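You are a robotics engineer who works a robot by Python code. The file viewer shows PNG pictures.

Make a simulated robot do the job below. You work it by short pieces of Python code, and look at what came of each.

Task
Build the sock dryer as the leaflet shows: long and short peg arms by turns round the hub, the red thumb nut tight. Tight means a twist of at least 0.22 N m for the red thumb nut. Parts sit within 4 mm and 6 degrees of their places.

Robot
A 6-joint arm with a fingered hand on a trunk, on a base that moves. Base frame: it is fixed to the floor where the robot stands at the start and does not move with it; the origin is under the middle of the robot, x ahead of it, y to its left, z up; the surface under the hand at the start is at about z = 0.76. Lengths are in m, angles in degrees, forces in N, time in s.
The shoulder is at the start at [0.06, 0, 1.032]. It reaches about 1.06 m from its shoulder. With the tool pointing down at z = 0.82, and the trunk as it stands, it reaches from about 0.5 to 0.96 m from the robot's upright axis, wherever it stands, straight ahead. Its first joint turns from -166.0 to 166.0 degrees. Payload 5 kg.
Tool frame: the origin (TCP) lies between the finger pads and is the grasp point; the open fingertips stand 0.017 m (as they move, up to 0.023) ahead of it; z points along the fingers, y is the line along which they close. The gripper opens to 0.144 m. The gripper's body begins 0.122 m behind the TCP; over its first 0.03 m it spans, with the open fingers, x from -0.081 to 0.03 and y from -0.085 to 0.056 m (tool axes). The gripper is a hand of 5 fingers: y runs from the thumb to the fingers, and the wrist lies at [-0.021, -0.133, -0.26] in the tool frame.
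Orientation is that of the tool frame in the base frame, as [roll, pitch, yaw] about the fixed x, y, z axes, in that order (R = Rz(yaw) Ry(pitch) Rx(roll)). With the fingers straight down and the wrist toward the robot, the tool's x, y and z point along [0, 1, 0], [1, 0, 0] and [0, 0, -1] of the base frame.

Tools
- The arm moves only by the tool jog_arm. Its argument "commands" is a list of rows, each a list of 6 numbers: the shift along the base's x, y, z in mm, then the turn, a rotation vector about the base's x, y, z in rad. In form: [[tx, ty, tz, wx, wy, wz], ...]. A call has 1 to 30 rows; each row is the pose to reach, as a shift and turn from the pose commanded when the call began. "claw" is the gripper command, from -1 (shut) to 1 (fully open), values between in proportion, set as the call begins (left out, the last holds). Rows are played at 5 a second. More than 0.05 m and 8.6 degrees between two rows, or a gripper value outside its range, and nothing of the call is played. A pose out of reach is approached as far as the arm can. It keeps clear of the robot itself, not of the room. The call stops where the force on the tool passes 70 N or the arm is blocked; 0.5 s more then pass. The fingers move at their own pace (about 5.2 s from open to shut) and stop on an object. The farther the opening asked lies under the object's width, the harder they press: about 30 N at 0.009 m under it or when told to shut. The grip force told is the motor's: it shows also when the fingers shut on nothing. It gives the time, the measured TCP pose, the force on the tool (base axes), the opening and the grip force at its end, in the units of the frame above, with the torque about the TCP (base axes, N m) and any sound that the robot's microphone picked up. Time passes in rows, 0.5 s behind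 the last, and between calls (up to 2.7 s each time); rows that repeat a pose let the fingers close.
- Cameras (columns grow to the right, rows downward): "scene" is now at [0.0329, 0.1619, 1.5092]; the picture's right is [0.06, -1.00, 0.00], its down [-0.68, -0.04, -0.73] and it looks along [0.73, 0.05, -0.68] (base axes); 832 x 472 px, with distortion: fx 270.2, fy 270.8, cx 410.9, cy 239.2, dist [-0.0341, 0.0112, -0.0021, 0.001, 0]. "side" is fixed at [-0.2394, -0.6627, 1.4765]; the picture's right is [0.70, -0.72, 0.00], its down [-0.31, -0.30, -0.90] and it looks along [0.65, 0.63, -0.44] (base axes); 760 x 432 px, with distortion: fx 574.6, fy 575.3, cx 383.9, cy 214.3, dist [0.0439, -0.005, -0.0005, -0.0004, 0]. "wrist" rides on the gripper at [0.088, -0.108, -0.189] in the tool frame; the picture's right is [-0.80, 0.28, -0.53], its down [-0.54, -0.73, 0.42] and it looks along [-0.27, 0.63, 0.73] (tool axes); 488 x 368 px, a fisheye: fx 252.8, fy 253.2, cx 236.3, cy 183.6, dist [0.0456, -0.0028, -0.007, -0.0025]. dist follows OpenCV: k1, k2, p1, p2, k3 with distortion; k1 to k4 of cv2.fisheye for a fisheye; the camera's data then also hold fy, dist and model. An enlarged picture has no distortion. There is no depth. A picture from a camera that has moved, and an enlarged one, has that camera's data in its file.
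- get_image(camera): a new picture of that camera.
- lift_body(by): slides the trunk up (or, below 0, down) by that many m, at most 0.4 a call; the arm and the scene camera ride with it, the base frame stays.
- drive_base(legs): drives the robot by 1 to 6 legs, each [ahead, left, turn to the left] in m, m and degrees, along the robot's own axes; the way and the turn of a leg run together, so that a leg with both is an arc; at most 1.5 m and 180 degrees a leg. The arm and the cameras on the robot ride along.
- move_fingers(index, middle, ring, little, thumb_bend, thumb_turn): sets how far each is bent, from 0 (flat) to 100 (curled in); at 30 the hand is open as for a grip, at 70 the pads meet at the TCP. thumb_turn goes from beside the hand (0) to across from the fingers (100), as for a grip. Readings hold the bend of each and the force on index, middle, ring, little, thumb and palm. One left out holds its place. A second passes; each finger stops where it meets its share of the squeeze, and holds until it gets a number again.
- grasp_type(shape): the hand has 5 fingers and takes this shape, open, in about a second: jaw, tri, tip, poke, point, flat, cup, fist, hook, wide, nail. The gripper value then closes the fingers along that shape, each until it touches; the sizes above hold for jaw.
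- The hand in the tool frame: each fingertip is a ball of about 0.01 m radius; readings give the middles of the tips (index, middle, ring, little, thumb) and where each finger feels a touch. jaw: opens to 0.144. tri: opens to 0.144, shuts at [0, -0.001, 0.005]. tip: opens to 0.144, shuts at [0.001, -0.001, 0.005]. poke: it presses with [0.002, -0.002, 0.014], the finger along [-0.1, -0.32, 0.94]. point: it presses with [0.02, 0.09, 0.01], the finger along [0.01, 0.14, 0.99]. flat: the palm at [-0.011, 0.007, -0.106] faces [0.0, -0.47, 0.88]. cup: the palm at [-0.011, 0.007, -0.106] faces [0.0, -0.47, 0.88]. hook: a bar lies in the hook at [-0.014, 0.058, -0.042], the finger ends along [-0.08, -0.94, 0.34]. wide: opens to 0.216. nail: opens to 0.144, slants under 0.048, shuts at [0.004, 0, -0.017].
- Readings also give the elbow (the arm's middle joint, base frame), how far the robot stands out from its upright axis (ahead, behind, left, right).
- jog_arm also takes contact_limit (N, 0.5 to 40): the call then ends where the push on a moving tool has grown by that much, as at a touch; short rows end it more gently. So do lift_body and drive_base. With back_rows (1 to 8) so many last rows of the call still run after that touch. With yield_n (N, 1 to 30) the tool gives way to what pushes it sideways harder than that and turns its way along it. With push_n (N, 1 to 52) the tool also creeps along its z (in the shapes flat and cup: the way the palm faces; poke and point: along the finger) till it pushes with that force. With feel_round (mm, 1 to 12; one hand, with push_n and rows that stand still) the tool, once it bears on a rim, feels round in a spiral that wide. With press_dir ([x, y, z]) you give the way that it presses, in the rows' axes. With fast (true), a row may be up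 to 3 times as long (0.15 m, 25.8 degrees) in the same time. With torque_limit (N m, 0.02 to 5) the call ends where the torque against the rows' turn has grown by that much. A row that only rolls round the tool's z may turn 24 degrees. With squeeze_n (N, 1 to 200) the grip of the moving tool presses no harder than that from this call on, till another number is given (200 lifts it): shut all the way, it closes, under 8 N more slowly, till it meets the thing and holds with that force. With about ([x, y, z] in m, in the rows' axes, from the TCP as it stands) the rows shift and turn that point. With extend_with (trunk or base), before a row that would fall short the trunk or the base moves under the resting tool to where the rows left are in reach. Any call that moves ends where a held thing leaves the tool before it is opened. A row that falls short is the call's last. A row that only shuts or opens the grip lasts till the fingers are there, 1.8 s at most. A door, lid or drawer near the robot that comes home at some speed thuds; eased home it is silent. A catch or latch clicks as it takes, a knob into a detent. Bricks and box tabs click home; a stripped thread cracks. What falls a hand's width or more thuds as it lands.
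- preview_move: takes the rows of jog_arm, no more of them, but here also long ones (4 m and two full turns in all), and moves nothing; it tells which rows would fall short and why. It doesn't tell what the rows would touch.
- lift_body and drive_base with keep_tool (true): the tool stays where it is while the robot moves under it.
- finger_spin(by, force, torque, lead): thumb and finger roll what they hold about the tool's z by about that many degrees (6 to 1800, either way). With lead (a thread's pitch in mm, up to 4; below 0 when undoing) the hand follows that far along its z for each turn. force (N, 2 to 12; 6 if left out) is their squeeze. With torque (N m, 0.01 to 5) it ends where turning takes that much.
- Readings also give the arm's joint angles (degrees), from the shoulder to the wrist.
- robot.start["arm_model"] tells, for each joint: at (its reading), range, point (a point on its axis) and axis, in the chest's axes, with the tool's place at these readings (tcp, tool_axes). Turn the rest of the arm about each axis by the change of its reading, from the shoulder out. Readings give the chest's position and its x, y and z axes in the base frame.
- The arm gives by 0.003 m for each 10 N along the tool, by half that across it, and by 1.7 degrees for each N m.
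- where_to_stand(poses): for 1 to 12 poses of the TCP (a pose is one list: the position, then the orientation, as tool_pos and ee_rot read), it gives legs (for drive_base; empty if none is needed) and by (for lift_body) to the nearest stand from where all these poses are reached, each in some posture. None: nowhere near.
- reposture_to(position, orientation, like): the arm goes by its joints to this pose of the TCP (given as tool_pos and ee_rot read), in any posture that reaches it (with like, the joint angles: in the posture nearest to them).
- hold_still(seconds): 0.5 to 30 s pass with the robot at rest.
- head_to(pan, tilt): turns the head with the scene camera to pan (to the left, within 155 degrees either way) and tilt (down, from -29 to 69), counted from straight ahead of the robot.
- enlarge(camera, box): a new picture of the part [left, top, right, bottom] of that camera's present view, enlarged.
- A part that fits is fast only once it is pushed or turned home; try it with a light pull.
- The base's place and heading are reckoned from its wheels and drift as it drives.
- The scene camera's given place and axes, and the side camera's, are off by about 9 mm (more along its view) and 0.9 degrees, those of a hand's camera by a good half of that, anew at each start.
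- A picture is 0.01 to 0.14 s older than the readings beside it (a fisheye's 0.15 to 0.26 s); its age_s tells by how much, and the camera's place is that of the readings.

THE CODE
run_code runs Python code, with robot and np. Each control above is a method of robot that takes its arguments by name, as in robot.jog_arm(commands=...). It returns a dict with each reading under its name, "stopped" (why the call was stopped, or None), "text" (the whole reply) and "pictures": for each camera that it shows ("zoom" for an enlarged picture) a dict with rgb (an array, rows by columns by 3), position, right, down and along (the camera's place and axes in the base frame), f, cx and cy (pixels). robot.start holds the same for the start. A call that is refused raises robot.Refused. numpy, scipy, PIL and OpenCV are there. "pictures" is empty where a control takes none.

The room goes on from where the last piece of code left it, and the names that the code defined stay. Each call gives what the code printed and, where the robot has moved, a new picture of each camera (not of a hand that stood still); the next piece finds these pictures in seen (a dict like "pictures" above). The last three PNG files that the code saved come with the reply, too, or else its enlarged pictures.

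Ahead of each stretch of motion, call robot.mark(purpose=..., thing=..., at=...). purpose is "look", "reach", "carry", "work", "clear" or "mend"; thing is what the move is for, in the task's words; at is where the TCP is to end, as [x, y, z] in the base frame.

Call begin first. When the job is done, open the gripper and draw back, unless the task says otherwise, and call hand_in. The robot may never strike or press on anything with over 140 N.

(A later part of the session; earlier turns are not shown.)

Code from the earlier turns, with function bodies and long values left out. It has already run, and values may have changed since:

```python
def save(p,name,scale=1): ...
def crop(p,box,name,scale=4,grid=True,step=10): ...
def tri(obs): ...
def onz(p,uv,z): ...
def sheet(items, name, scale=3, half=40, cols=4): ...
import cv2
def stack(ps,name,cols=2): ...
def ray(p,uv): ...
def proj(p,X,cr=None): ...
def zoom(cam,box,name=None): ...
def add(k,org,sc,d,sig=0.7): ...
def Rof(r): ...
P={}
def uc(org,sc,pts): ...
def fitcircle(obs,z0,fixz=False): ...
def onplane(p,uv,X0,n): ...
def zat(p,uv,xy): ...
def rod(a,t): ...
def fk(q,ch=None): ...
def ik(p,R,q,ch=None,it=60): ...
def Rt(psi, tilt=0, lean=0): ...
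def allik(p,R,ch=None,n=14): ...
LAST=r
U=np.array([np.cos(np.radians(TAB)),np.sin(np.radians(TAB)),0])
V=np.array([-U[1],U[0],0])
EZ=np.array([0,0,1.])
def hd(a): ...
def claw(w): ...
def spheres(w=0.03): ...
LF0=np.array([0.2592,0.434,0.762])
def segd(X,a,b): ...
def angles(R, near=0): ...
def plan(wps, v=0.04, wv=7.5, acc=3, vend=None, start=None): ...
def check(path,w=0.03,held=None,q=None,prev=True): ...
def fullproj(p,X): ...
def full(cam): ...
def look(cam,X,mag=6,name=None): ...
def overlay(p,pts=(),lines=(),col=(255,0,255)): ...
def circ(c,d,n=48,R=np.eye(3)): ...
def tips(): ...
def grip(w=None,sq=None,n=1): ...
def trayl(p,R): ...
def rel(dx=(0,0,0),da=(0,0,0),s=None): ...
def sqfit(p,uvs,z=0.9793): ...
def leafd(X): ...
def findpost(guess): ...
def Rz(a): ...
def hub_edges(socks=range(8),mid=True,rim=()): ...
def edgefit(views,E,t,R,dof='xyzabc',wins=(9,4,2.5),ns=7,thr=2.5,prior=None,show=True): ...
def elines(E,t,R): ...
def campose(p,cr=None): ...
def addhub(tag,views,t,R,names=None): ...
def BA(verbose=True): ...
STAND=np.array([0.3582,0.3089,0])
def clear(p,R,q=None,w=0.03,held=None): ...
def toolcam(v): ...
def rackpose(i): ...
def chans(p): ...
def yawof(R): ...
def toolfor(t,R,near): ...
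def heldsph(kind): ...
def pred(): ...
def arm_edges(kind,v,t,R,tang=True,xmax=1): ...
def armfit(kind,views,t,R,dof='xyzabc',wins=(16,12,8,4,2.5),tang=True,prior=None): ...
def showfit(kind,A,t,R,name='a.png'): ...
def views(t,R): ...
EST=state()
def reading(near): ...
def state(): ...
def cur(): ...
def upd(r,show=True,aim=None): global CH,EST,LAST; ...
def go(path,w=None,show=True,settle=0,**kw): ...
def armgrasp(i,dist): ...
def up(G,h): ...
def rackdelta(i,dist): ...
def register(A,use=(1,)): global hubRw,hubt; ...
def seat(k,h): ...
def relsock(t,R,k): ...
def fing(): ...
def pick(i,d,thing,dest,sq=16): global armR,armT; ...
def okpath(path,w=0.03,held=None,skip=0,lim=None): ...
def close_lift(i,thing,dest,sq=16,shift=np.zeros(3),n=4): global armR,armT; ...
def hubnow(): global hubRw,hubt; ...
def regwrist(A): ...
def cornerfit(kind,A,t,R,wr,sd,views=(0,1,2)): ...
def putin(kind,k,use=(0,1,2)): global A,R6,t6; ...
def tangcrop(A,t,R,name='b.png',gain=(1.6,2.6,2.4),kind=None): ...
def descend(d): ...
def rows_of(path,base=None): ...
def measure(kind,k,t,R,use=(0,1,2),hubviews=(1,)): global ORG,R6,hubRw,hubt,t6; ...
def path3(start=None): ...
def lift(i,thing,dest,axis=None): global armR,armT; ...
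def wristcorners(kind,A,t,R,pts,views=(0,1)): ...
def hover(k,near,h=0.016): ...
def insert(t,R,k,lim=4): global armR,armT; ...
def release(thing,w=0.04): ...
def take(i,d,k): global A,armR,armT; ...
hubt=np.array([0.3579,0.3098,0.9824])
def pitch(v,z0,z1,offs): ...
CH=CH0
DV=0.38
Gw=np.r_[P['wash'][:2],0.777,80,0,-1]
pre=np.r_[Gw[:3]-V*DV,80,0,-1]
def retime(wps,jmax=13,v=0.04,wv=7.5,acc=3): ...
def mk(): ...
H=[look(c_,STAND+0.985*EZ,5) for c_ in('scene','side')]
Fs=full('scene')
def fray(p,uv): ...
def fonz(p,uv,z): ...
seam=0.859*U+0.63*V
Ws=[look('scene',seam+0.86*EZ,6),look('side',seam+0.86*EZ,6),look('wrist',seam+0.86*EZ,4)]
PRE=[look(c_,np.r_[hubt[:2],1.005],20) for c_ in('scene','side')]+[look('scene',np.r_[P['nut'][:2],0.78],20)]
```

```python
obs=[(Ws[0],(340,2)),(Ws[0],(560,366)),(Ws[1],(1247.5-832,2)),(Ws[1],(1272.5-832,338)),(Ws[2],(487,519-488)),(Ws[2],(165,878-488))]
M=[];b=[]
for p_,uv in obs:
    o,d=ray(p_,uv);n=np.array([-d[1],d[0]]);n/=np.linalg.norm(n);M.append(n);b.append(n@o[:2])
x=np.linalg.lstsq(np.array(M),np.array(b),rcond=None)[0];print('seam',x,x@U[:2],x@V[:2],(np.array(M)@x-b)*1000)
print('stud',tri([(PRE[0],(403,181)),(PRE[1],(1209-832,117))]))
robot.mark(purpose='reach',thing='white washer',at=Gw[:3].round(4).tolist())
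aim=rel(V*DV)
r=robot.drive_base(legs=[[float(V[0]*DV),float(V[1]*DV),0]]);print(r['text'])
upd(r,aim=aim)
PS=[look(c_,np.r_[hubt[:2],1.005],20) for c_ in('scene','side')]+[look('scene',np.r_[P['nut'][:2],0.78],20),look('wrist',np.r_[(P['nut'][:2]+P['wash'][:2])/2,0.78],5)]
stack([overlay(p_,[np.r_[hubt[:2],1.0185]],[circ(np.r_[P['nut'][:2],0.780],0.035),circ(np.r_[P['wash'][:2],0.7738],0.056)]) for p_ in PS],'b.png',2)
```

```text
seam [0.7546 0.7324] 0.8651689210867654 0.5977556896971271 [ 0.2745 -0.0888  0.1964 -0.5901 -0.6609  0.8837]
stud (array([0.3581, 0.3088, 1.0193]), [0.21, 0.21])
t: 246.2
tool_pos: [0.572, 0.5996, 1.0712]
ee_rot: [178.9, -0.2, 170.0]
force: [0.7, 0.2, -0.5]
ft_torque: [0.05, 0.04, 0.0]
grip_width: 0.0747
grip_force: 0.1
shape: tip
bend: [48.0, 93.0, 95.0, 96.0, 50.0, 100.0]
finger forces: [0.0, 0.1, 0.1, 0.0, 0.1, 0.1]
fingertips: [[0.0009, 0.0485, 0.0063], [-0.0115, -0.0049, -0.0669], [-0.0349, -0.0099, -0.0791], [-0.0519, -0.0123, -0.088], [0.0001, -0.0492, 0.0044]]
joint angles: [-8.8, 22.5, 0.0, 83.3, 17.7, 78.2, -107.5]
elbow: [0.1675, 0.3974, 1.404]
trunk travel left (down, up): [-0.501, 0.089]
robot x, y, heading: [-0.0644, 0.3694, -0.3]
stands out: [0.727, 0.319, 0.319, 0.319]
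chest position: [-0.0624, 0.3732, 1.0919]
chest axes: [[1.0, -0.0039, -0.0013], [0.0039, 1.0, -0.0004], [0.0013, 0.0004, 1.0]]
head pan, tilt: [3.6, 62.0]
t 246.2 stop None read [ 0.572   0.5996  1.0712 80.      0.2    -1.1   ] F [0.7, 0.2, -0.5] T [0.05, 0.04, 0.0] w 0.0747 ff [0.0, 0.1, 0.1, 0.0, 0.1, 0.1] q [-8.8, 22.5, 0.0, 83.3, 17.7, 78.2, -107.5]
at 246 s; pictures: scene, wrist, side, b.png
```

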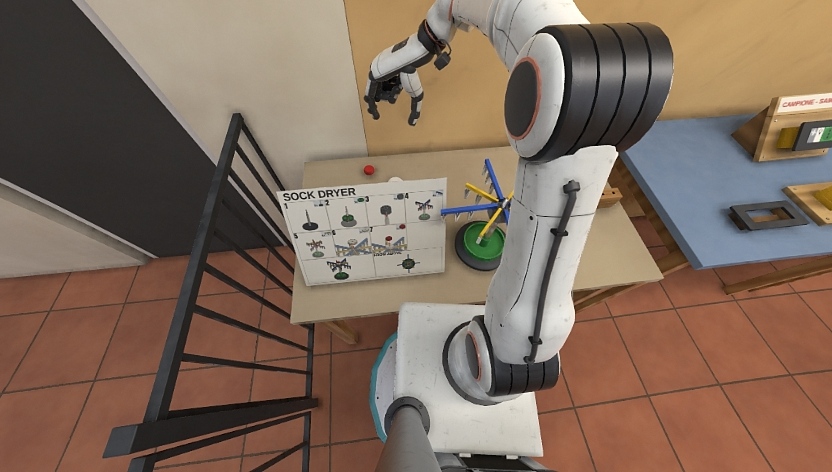

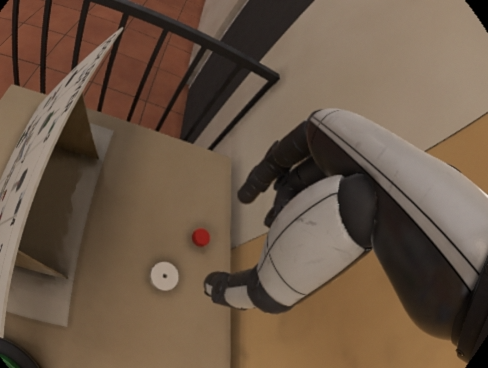

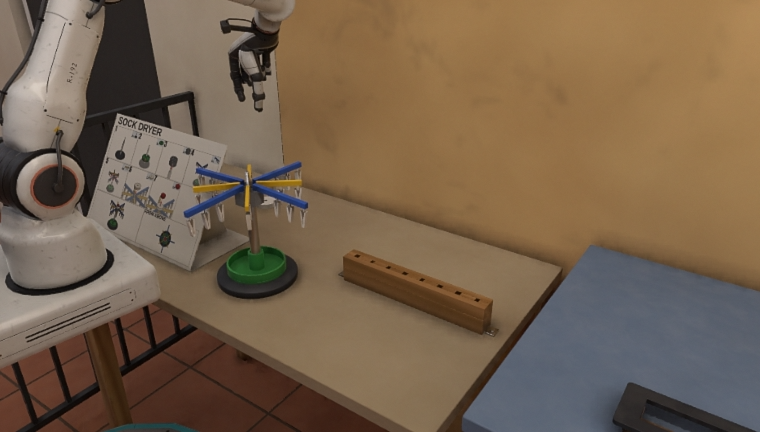

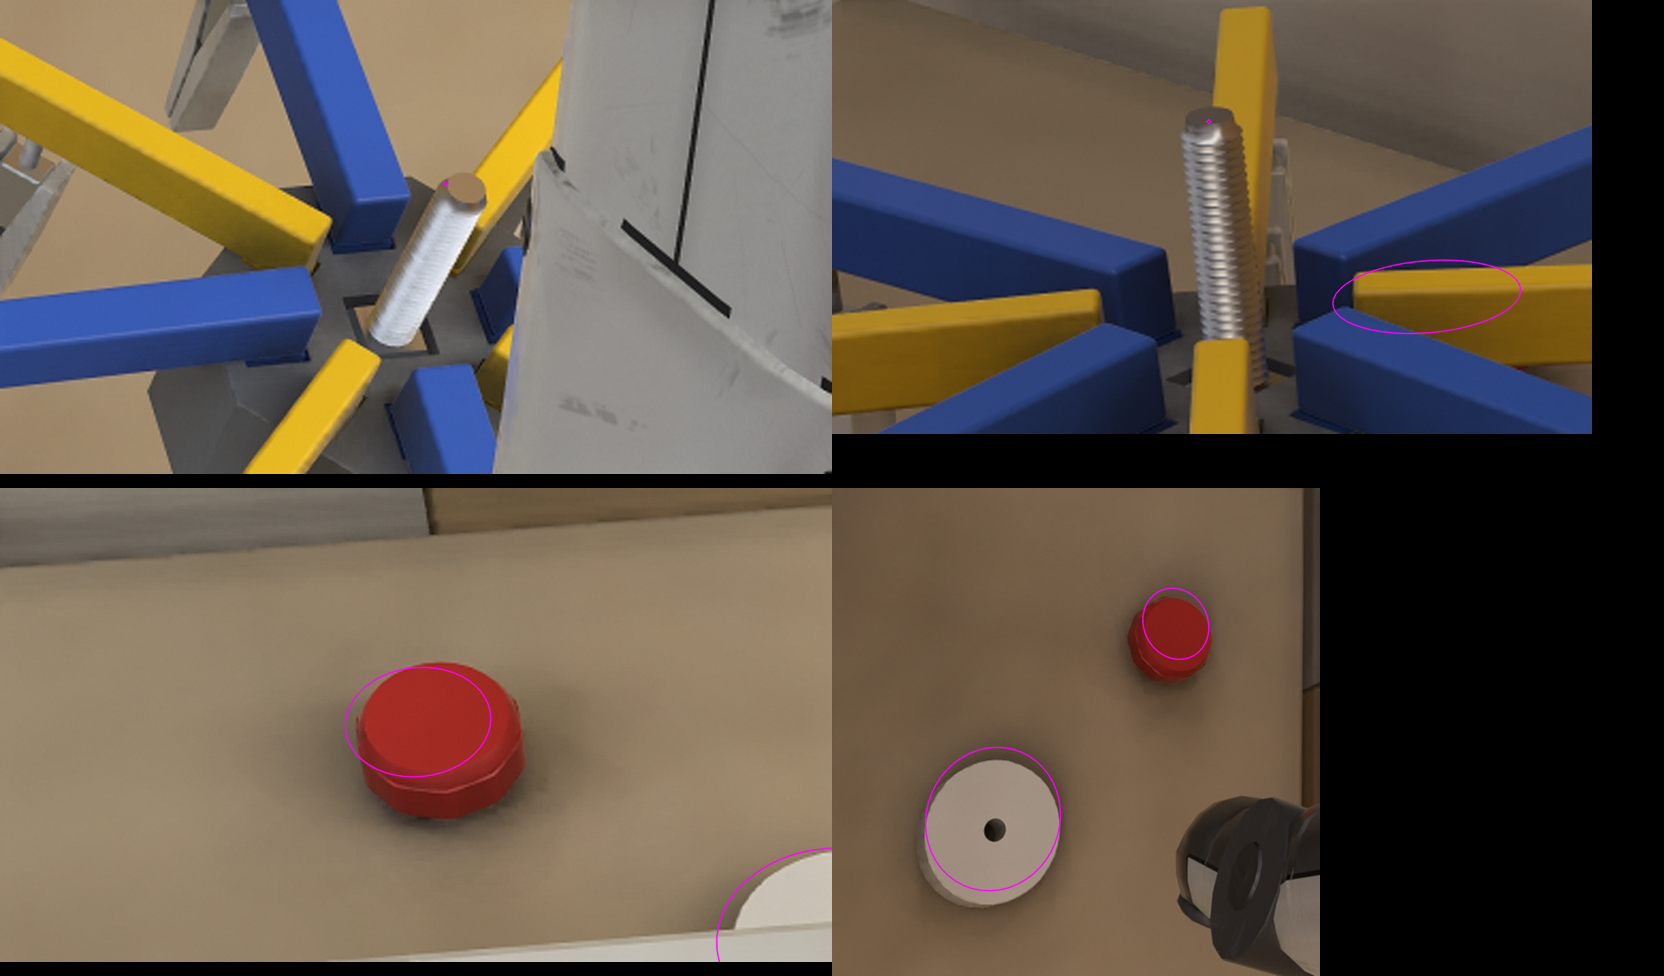

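```python
st=onz(PS[0],(466,189),1.0193);print('stud now',st,st-[0.3581,0.3088,1.0193])
nn=onz(PS[2],(436,717-488),0.780);print('nut scene',nn,'pre',onz(PRE[2],(420,706-474),0.78))
print('nut wrist',onz(PS[3],(1175-832,633-488),0.78),'tri',tri([(PS[2],(436,717-488)),(PS[3],(1175-832,633-488))]))
ww=onz(PS[3],(994.5-832,830-488),0.7738);print('washer wrist',ww,P['wash'],P['nut'])
ODO=(st-[0.3581,0.3088,1.0193])*[1,1,0]
STUD=st.copy();STAND=STAND+ODO;hubt=hubt+ODO;LF0=LF0+ODO
_zoom=zoom;_full=full
def zoom(cam,box,name=None):
    p=_zoom(cam,box,name)
    if cam=='side': p['shift']=ODO.copy()
    return p
def full(cam):
    p=_full(cam)
    if cam=='side': p['shift']=ODO.copy()
    return p
BASE=np.array([-0.063,0.3712,0])
def upd(r,show=True,aim=None):
    global LAST,EST,CH
    LAST=r;CH=BASE+[0,0,r['chest position'][2]];aim=EST if aim is None else aim;m=reading(aim[3])
    if r['stopped'] or np.linalg.norm(m[:3]-aim[:3])>0.006: EST=m
    else: EST=aim+0.3*(m-aim)
    if show: print('t',r['t'],'stop',r['stopped'],'read',m.round(4),'F',r.get('mean force',r['force']),'T',r['ft_torque'],'w',r['grip_width'],'ff',r['finger forces'],'q',r['joint angles'],*[f'{k}: {r[k]}' for k in r if k not in robot.start and k not in('pictures','mean force','touch',r['stopped']) and not k.startswith('joints allow')])
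    return r
EST=reading(80);upd(LAST);print(fk(np.array(LAST['joint angles']))[0])
PINCH=np.array([0.0005,-0.0005,0.0052])
WA=np.r_[ww[:2],0.761]
ang=[80,0,-1.1]
Gw=np.r_[WA+0.0108*EZ-Rt(*ang)@PINCH,ang];print(Gw,(Gw[:3]+np.array(LAST['fingertips'])@Rt(*ang).T)[[0,4]])
path=retime([up(Gw,0.16),up(Gw,0.028)])
check(np.vstack([path,Gw]),0.075)
```

```text
stud now [0.3564 0.3064 1.0193] [-0.0017 -0.0024  0.    ]
nut scene [0.6529 0.71   0.78  ] pre [0.6528 0.714  0.78  ]
nut wrist [0.652  0.7092 0.78  ] tri (array([0.652 , 0.7094, 0.7806]), [0.44, 0.44])
washer wrist [0.5963 0.6045 0.7738] [0.5947 0.6095 0.7742] [0.6513 0.7143 0.7802]
t 246.2 stop None read [ 0.572   0.5996  1.0712 80.      0.2    -1.1   ] F [0.7, 0.2, -0.5] T [0.05, 0.04, 0.0] w 0.0747 ff [0.0, 0.1, 0.1, 0.0, 0.1, 0.1] q [-8.8, 22.5, 0.0, 83.3, 17.7, 78.2, -107.5]
[0.5692 0.5995 1.0729]
[ 0.5968  0.6048  0.777  80.      0.     -1.1   ] [[0.6044 0.6528 0.7716]
 [0.5882 0.5565 0.7717]]
rows 10 clear {'post': (168, 9), 'leaf': (55, 7), 'table': (-1, 9), 'wall': (52, 9), 'arms': (89, 9), 'hub': (174, 9)} qend [  -9.   48.    0.   87.   41.   53. -125.] max joint step 3.6
every row is in reach
fingertips at the last pose, as now bent (base frame): [[0.603, 0.653, 0.771], [0.606, 0.597, 0.843], [0.628, 0.588, 0.855], [0.644, 0.583, 0.864], [0.587, 0.556, 0.771]]
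at 246 s; pictures: scene, wrist, side
```

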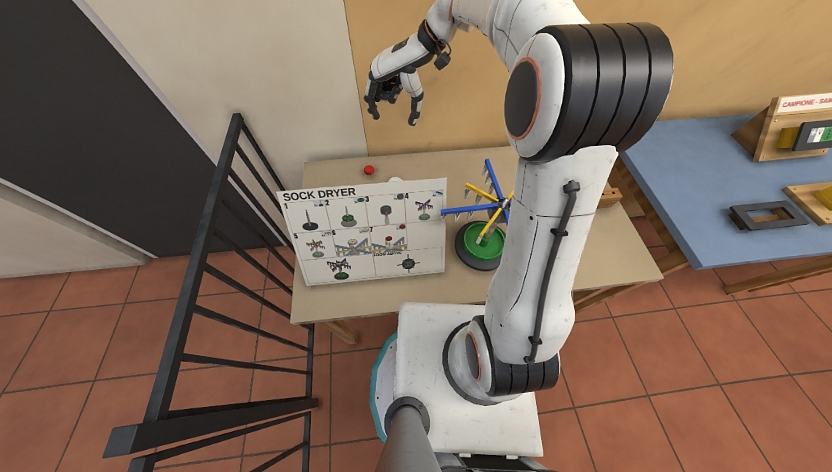

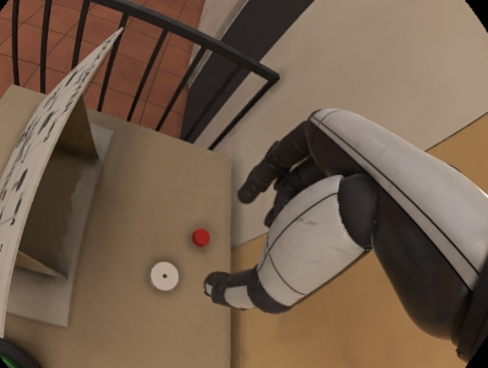

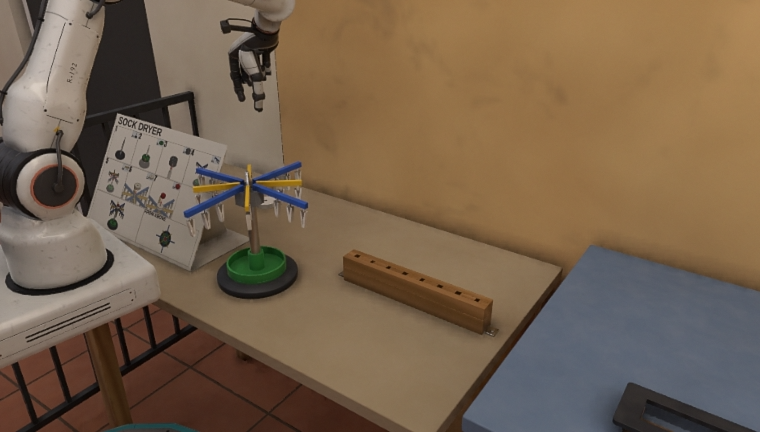

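```python
NUT=np.array([0.6524,0.7096,0.7803])
r=go(retime([up(Gw,0.16),up(Gw,0.024)],v=0.036,acc=4),settle=1);fing()
v=look('wrist',WA+0.01*EZ,3.2);vs=look('side',WA+0.02*EZ,12);vn=look('wrist',NUT,6)
p,Rtool=toolcam(v);tp=p+np.array(LAST['fingertips'])@Rtool.T
stack([overlay(x,[tp[0],tp[4]],[circ(WA+0.0128*EZ,0.056),circ(WA+0.0128*EZ,0.009),circ(NUT,0.035)]) for x in (v,vs,vn)],'a.png',2)
print(p,state())
```

```text
t 248.9 stop None read [ 0.5954  0.6044  0.7992 80.1    -0.1    -1.    ] F [-0.1, -1.1, -0.3] T [-0.02, -0.03, -0.01] w 0.0747 ff [0.0, 0.0, 0.0, 0.1, 0.1, 0.0] q [-9.0, 45.0, 0.0, 88.7, 39.3, 54.2, -124.2]
  tips [0.0009, 0.0485, 0.0063] [0.0001, -0.0492, 0.0044] mid [-0.0115, -0.0049, -0.0669] bend [48.0, 93.0, 95.0, 96.0, 50.0, 100.0] gf 0.1
[0.5954 0.6062 0.7972] [ 0.5964  0.6047  0.8005 80.03   -0.03   -1.07  ]
at 249 s; pictures: scene, wrist, side, a.png
```

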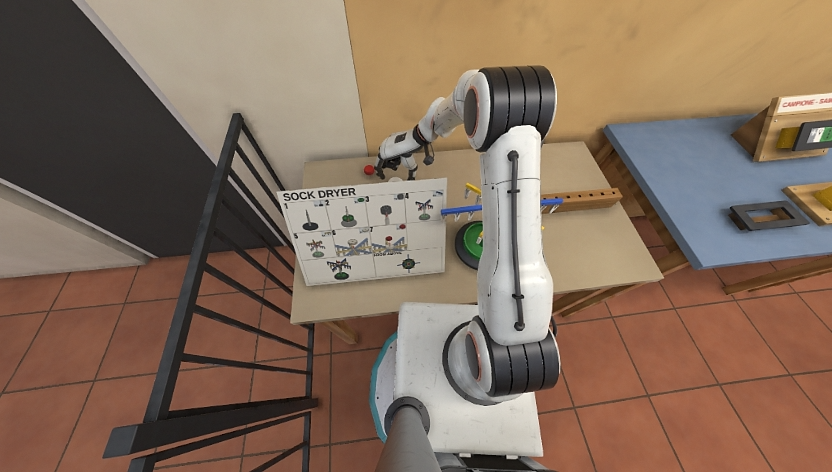

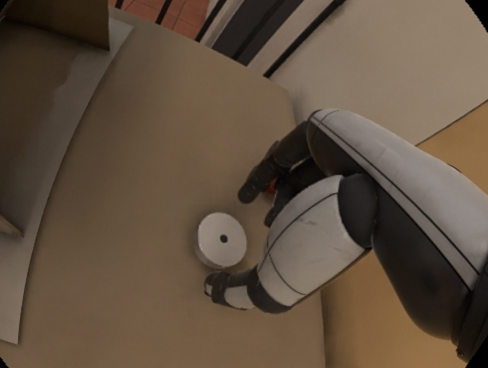

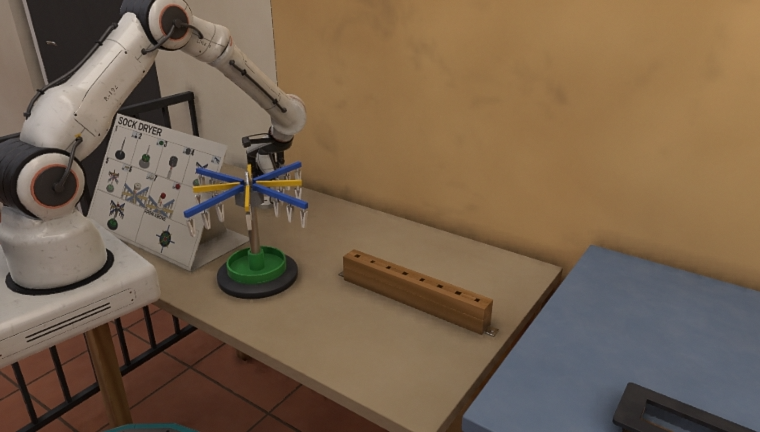

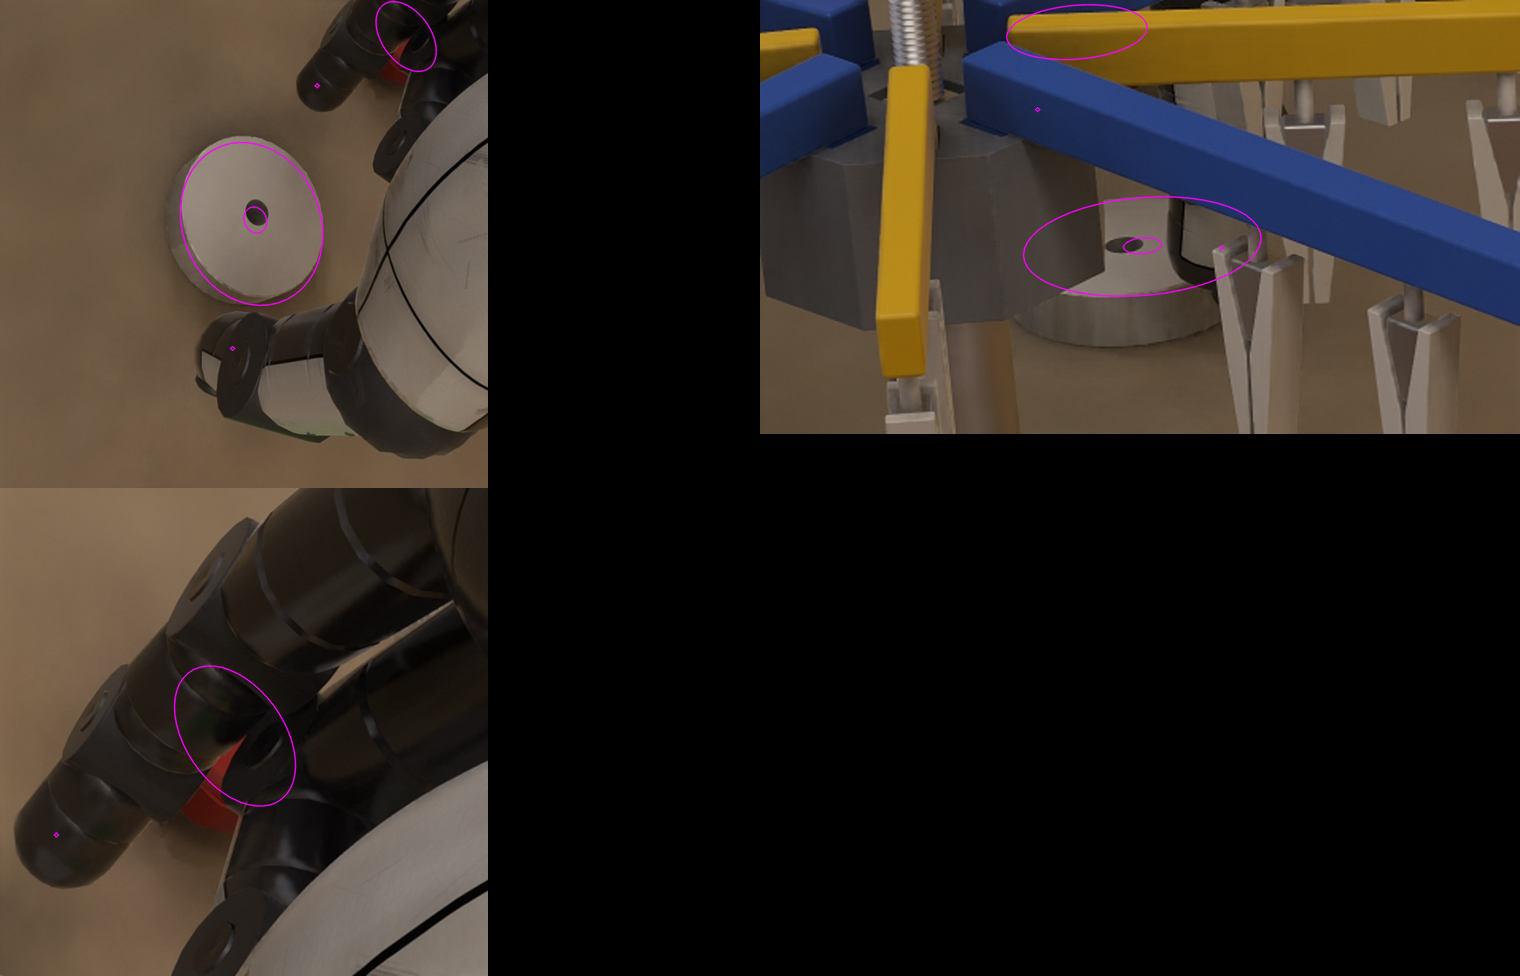

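```python
v['shift']=np.array([0,0,0.7992-p[2]]);p,Rtool=toolcam(v)
wc=onz(v,(257,212),0.7738);d=(wc-(p+Rtool@PINCH))*[1,1,0];print('delta mm',d*1000)
d=0.7*d+0.3*(Gw-state())[:3]*[1,1,0];dz=0.7765-state()[2]
r=go(np.array([rel(d*min(1,2*f)+EZ*dz*f) for f in(0.1,0.3,0.5,0.68,0.82,0.92,1)]),contact_limit=3);fing();print(r.get('touch'))
v=look('wrist',WA+0.01*EZ,3.5);vs=look('side',WA+0.01*EZ,14)
stack([v,vs],'a.png',2)
```

```text
delta mm [ 2.6764  2.4186 -0.    ]
t 251.0 stop stopped in row 7: the force on the tool changed by as much as was asked; the commanded pose now lies on the row's line, as far along as the tool got read [ 0.5987  0.606   0.7777 80.1    -0.1    -1.    ] F [0.9, 0.5, 0.8] T [-0.07, 0.03, 0.01] w 0.0748 ff [0.0, 0.0, 0.1, 0.0, 0.7, 0.0] q [-9.1, 47.6, 0.0, 87.7, 40.8, 53.0, -125.4] stopped in row 7: the force on the tool changed by as much as was asked; the commanded pose now lies on the row's line, as far along as the tool got
  tips [0.0009, 0.0485, 0.0063] [0.0001, -0.0492, 0.0044] mid [-0.0115, -0.0049, -0.0669] bend [48.0, 93.0, 95.0, 96.0, 50.0, 100.0] gf 0.0
[None, None, None, None, [0.006, -0.0556, 0.017]]
at 251 s; pictures: scene, wrist, side, a.png
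```

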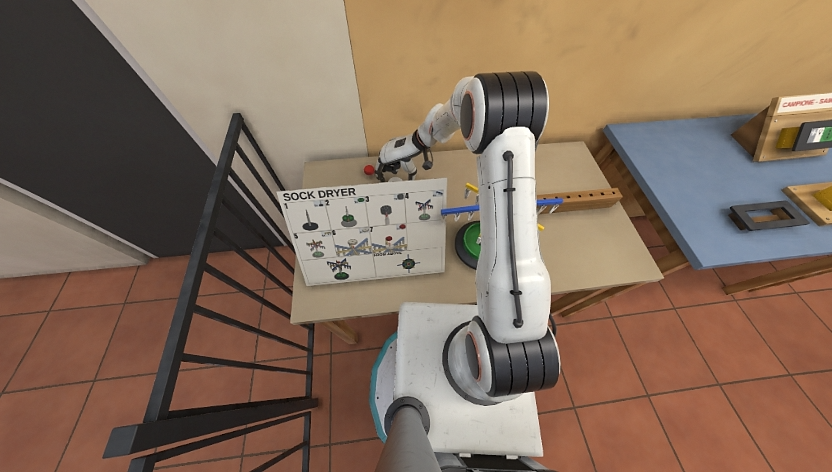

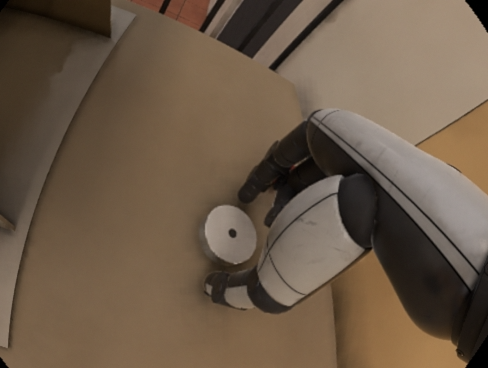

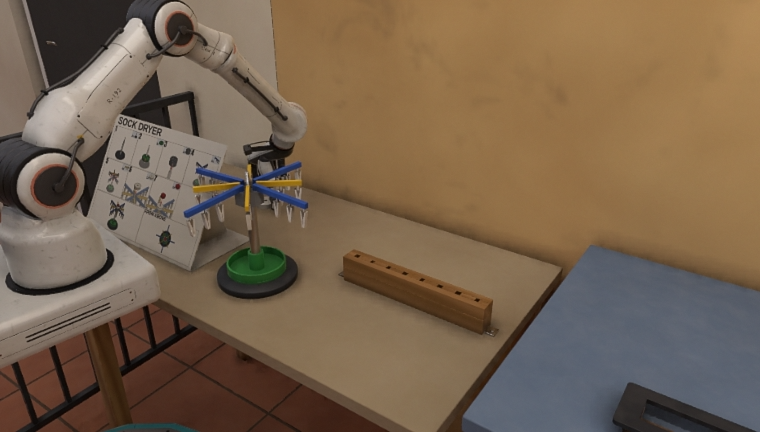

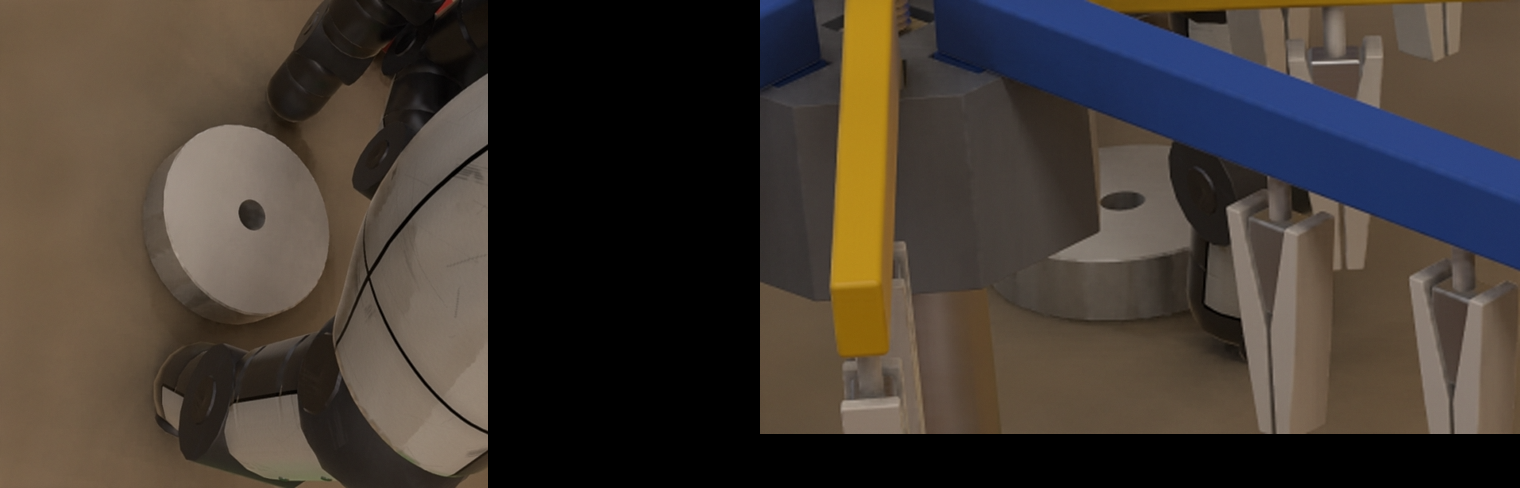

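```python
s=state();g1=rel(-0.0010*EZ);g1[5]+=1.0
r=go(np.array([s+(g1-s)*0.5]+[g1]*4),w=0,squeeze_n=8);fing();print(r.get('touch'))
v=look('wrist',WA+0.01*EZ,3.5);vs=look('side',WA+0.01*EZ,14)
stack([v,vs],'a.png',2)
```

```text
t 252.4 stop None read [ 0.5978  0.6076  0.7782 80.1    -0.3    -0.3   ] F [0.27, 1.17, 3.05] T [-0.02, 0.02, 0.0] w 0.0485 ff [3.4, 0.1, 0.1, 0.0, 3.6, 0.0] q [-9.6, 47.5, 0.0, 87.6, 40.0, 52.5, -124.3]
  tips [-0.0004, 0.0357, 0.0061] [-0.0001, -0.0365, 0.0042] mid [-0.0115, -0.0049, -0.0669] bend [55.0, 93.0, 95.0, 96.0, 57.0, 100.0] gf 7.4
[[0.0009, 0.0316, 0.0096], None, None, None, [0.0035, -0.033, 0.0096]]
at 252 s; pictures: scene, wrist, side, a.png
```

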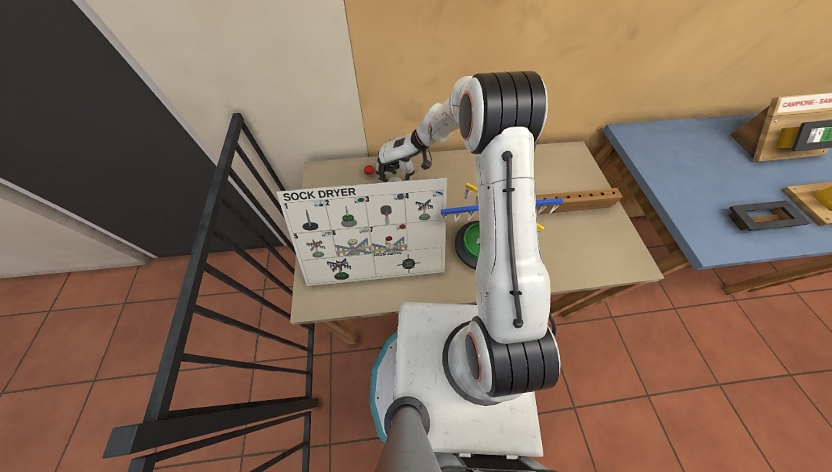

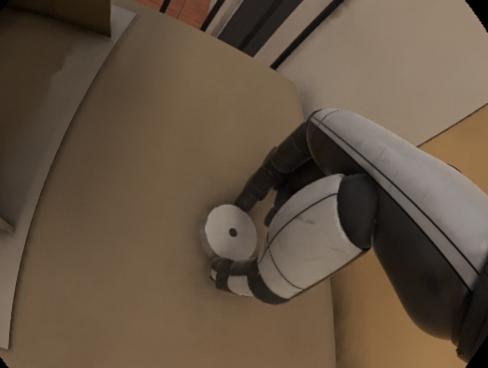

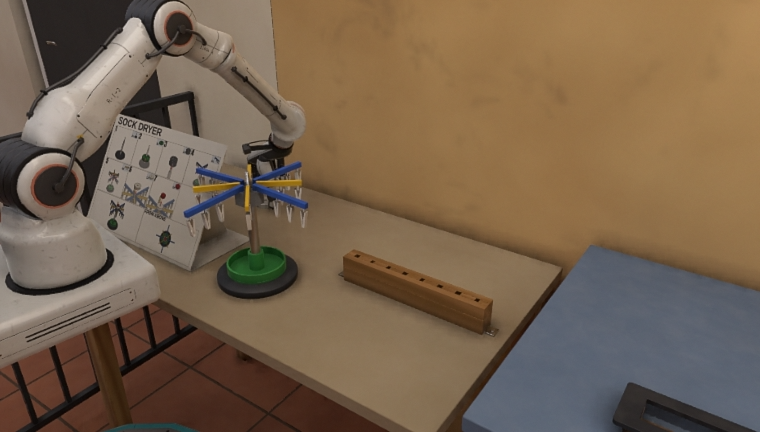

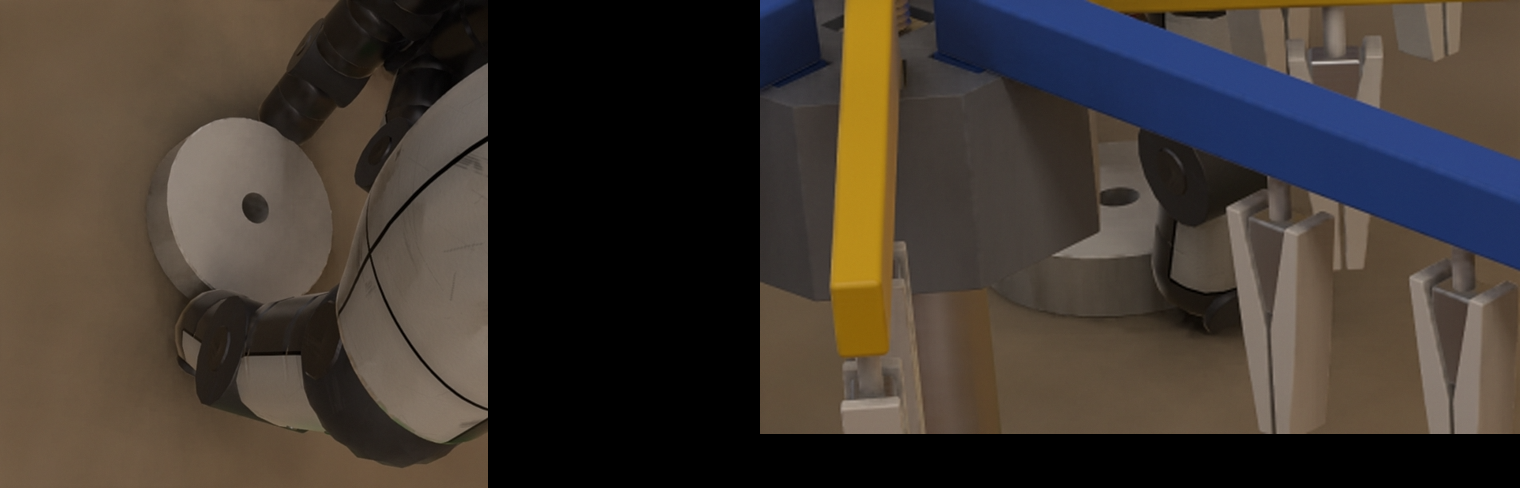

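```python
p,Rtool=toolcam(v);v['shift']=np.array([0,0,0.7780-p[2]]);p,Rtool=toolcam(v)
wc=onz(v,(255.5,208),0.7738);washT=Rtool.T@(wc-p);print('washer top centre in tool',washT)
washT=np.array([0.5*washT[0],-0.0004,washT[2]])
ang=np.r_[78,state()[4:]]
Gh=np.r_[STUD+(0.0128+0.006)*EZ-Rt(*ang)@washT,ang];print(Gh)
robot.mark(purpose='carry',thing='white washer',at=up(Gh,-0.029)[:3].round(4).tolist())
def mk():
    s=state();return retime([np.r_[s[:2],0.90,s[3:]],np.r_[0.565,0.56,1.035,80,s[4:]],np.r_[0.45,0.41,1.078,79,s[4:]],up(Gh,0.02),Gh],v=0.034,acc=4)
hs=np.array([[0.018*np.cos(a),0.018*np.sin(a),0.008,0.011] for a in np.arange(8)*np.pi/4])
okpath(mk(),0.056,hs,skip=2,lim=3)
r=go(np.array([rel(EZ*z) for z in(0.003,0.01,0.018,0.026)]));fing();print(r.get('touch'))
assert min(r['finger forces'][0],r['finger forces'][4])>2 and r['grip_width']>0.045
r=go(mk());upd(robot.hold_still(seconds=0.5));fing();print(LAST.get('touch'))
p,Rc=cur();wt=p+Rc@washT
A=[look('scene',wt-0.012*EZ,16),look('side',wt-0.014*EZ,14),look('wrist',wt-0.01*EZ,4)]
stack([overlay(x,[STUD],[circ(wt,0.056),circ(wt,0.009)]) for x in A],'a.png',2)
```

```text
washer top centre in tool [0.0004 0.0015 0.0042]
[ 0.3567  0.3068  1.0423 78.     -0.16   -0.09  ]
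rows 22 {'post': (6, 21), 'leaf': (51, 15), 'table': (47, 2), 'wall': (50, 4), 'arms': (33, 21), 'hub': (42, 21)} jump 4.4 [  29.   -3.    0.  119.    7.   95. -148.] every row is in reach
t 253.7 stop None read [ 0.5965  0.6065  0.8022 80.1    -0.1    -0.    ] F [-1.4, -0.4, -0.1] T [-0.03, 0.0, -0.03] w 0.0502 ff [7.5, 0.0, 0.0, 0.0, 7.4, 0.0] q [-9.6, 44.9, 0.0, 88.0, 37.6, 53.9, -122.0]
  tips [-0.0002, 0.0344, 0.0051] [-0.0002, -0.0366, 0.0038] mid [-0.0113, -0.0041, -0.0829] bend [56.0, 100.0, 100.0, 100.0, 56.0, 100.0] gf 7.8
[[-0.0009, 0.0264, 0.0061], None, None, None, [0.0013, -0.0283, 0.0038]]
t 258.9 stop None read [ 0.3569  0.3059  1.0422 77.9     0.1     0.1   ] F [-0.5, -0.2, -0.5] T [0.02, -0.01, -0.03] w 0.0501 ff [7.8, 0.1, 0.0, 0.0, 7.7, 0.0] q [29.5, -3.2, 0.0, 119.1, 7.1, 95.0, -147.8]
t 259.4 stop None read [ 0.357   0.306   1.0421 77.9     0.1    -0.    ] F [0.02, 0.24, -0.45] T [-0.03, -0.01, -0.04] w 0.0501 ff [7.8, 0.0, 0.1, 0.0, 7.9, 0.0] q [29.5, -3.2, 0.0, 119.1, 7.1, 95.0, -147.9]
  tips [-0.0002, 0.0344, 0.0051] [-0.0003, -0.0362, 0.0037] mid [-0.0117, -0.0034, -0.0835] bend [56.0, 100.0, 100.0, 100.0, 56.0, 100.0] gf 8.2
[[-0.0011, 0.0266, 0.0049], None, None, None, [0.0002, -0.027, 0.0047]]
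at 259 s; pictures: scene, wrist, side, a.png
```

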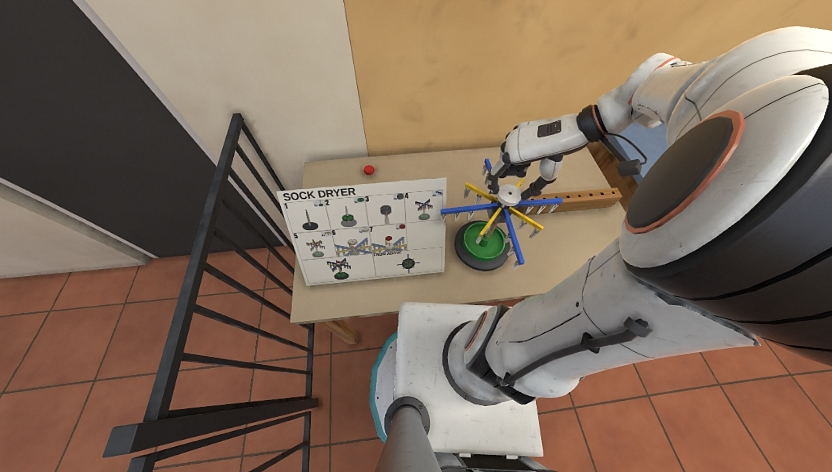

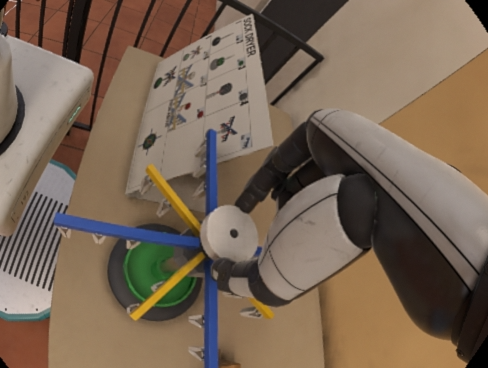

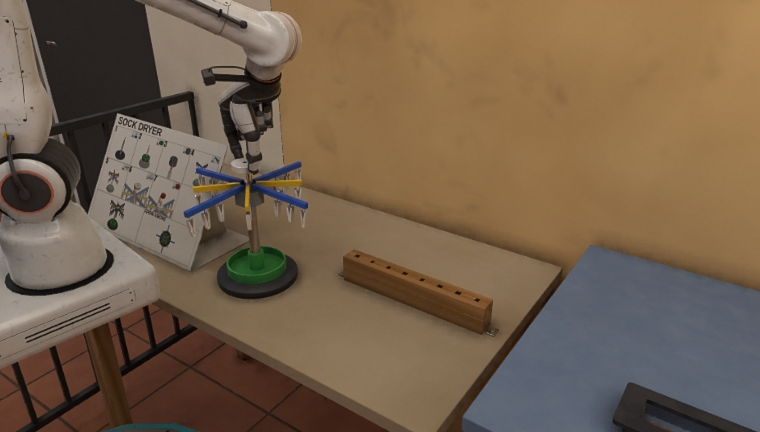

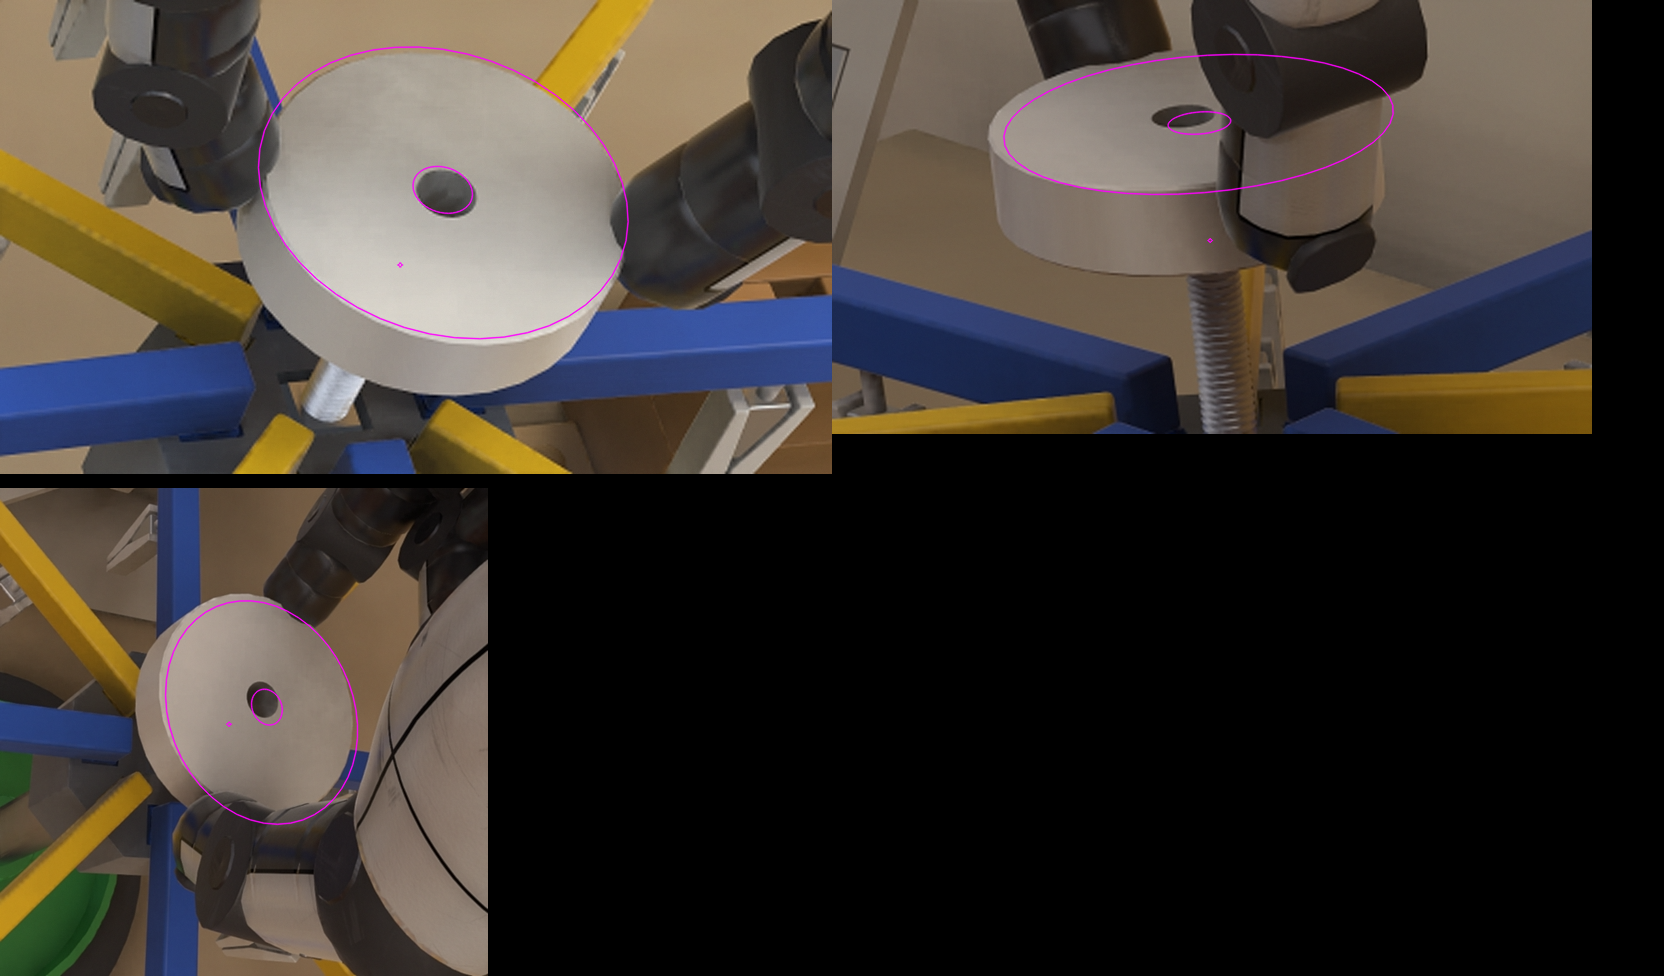

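```python
def stud_edges(v,c,z0,z1,r=0.004):
    o,_=campose(v);sd=np.cross(EZ,c-o);sd/=np.linalg.norm(sd)
    return [(sg*r*sd+EZ*(z0-c[2]),sg*r*sd+EZ*(z1-c[2]),EZ*((z0+z1)/2-c[2]),'any') for sg in(1,-1)]
def ring(d,z,n=24,sel=None,kind='any',a0=0):
    a=a0+np.arange(n+1)*2*np.pi/n;Q=np.stack([np.cos(a),np.sin(a),0*a],1)*d/2+EZ*z
    return [(Q[i],Q[i+1],EZ*z,kind) for i in range(n) if sel is None or sel((Q[i]+Q[i+1])*[1,1,0]/d)]
def facing(v,c,th=0.2):
    o,_=campose(v);f=(o-c)*[1,1,0];f/=np.linalg.norm(f);return lambda n:n@f>th
ES={0:stud_edges(A[0],STUD,0.980,0.988),1:stud_edges(A[1],STUD,0.996,1.012)}
sc,_=edgefit(A[:2],ES,STUD,np.eye(3),'xy',wins=(9,5,4),ns=15)
h,e=tri([(A[0],(446,193)),(A[1],(1183.5-832,116))]);print('hole',h,e)
EW={i:ring(0.0562,0)+ring(0.009,0,8)+ring(0.0562,-0.0122,sel=facing(A[i],h)) for i in(0,1)}
wt,wR=edgefit(A[:2],EW,h,np.eye(3),'xyzab',wins=(7,4,3))
wb=wt-wR[:,2]*0.0122
print('bottom hole vs stud top mm',(wb-sc)*1000,'axis',wR[:,2])
stack([overlay(A[i],[sc],elines(ES[i],sc,np.eye(3))+elines(EW[i],wt,wR)) for i in(0,1)],'a.png',2)
```

```text
fit n [26, 28] inl 42 med 0.3 t [0.3566 0.3066 1.0193] rpy [0. 0. 0.]
hole [0.3544 0.3063 1.0397] [0.12, 0.12]
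 fit n [235, 149] inl 196 med 0.96 t [0.3541 0.3062 1.0394] rpy [ 0.35 -0.33 -0.  ]
bottom hole vs stud top mm [-2.3972 -0.3152  7.8789] axis [-0.0057 -0.0061  1.    ]
at 259 s; pictures: a.png
```

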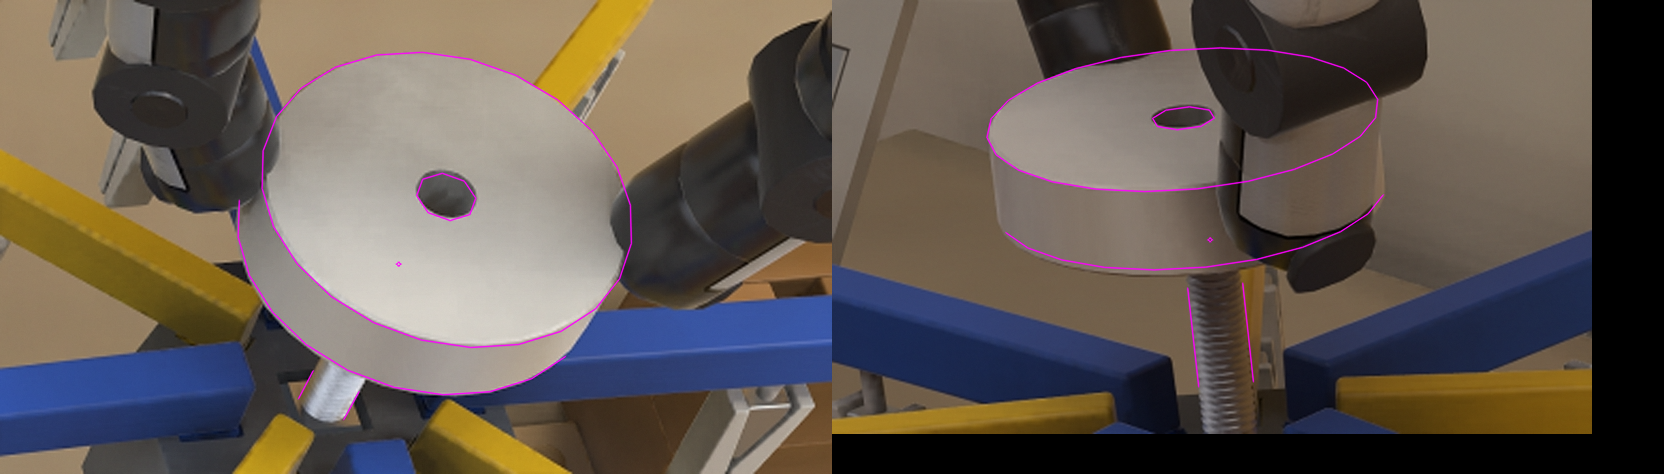

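```python
c=np.array([0.0023,0.0003,0])
r=go(np.array([rel(c*0.6-0.0015*EZ),rel(c-0.004*EZ)]))
def washnow(guess):
    global A,sc,wt,wR
    A=[look('scene',guess-0.012*EZ,16),look('side',guess-0.014*EZ,14)]
    ES={0:stud_edges(A[0],STUD,0.980,0.985),1:stud_edges(A[1],STUD,0.996,1.008)}
    sc,_=edgefit(A[:2],ES,STUD,np.eye(3),'xy',wins=(9,5,4),ns=15)
    EW={i:ring(0.0558,0)+ring(0.009,0,8)+ring(0.0558,-0.0128,sel=facing(A[i],guess)) for i in(0,1)}
    wt,wR=edgefit(A[:2],EW,guess,np.eye(3),'xyz',wins=(12,7),show=False)
    wt,wR=edgefit(A[:2],EW,wt,wR,'xyzab',wins=(5,3))
    wb=wt-wR[:,2]*0.0128
    print('bottom hole vs stud top mm',(wb-sc)*1000,'axis',wR[:,2])
    stack([overlay(A[i],[sc],elines(ES[i],sc,np.eye(3))+elines(EW[i],wt,wR)) for i in(0,1)],'a.png',2);return wb-sc
e=washnow(wt+c-0.004*EZ)
```

```text
t 260.3 stop None read [ 0.3578  0.3075  1.0393 77.7    -0.2    -0.1   ] F [0.1, 0.1, -0.4] T [0.01, -0.05, -0.03] w 0.0495 ff [7.5, 0.0, 0.1, 0.0, 7.4, 0.0] q [29.3, -2.8, 0.0, 119.4, 7.9, 94.1, -147.9]
 fit n [24, 23] inl 37 med 0.24 t [0.3566 0.3066 1.0193] rpy [0. 0. 0.]
 fit n [252, 172] inl 252 med 0.81 t [0.3562 0.3076 1.0353] rpy [ 0.93 -1.02 -0.01]
bottom hole vs stud top mm [-0.1599  1.2357  3.1669] axis [-0.0178 -0.0163  0.9997]
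at 260 s; pictures: scene, wrist, side, a.png
```

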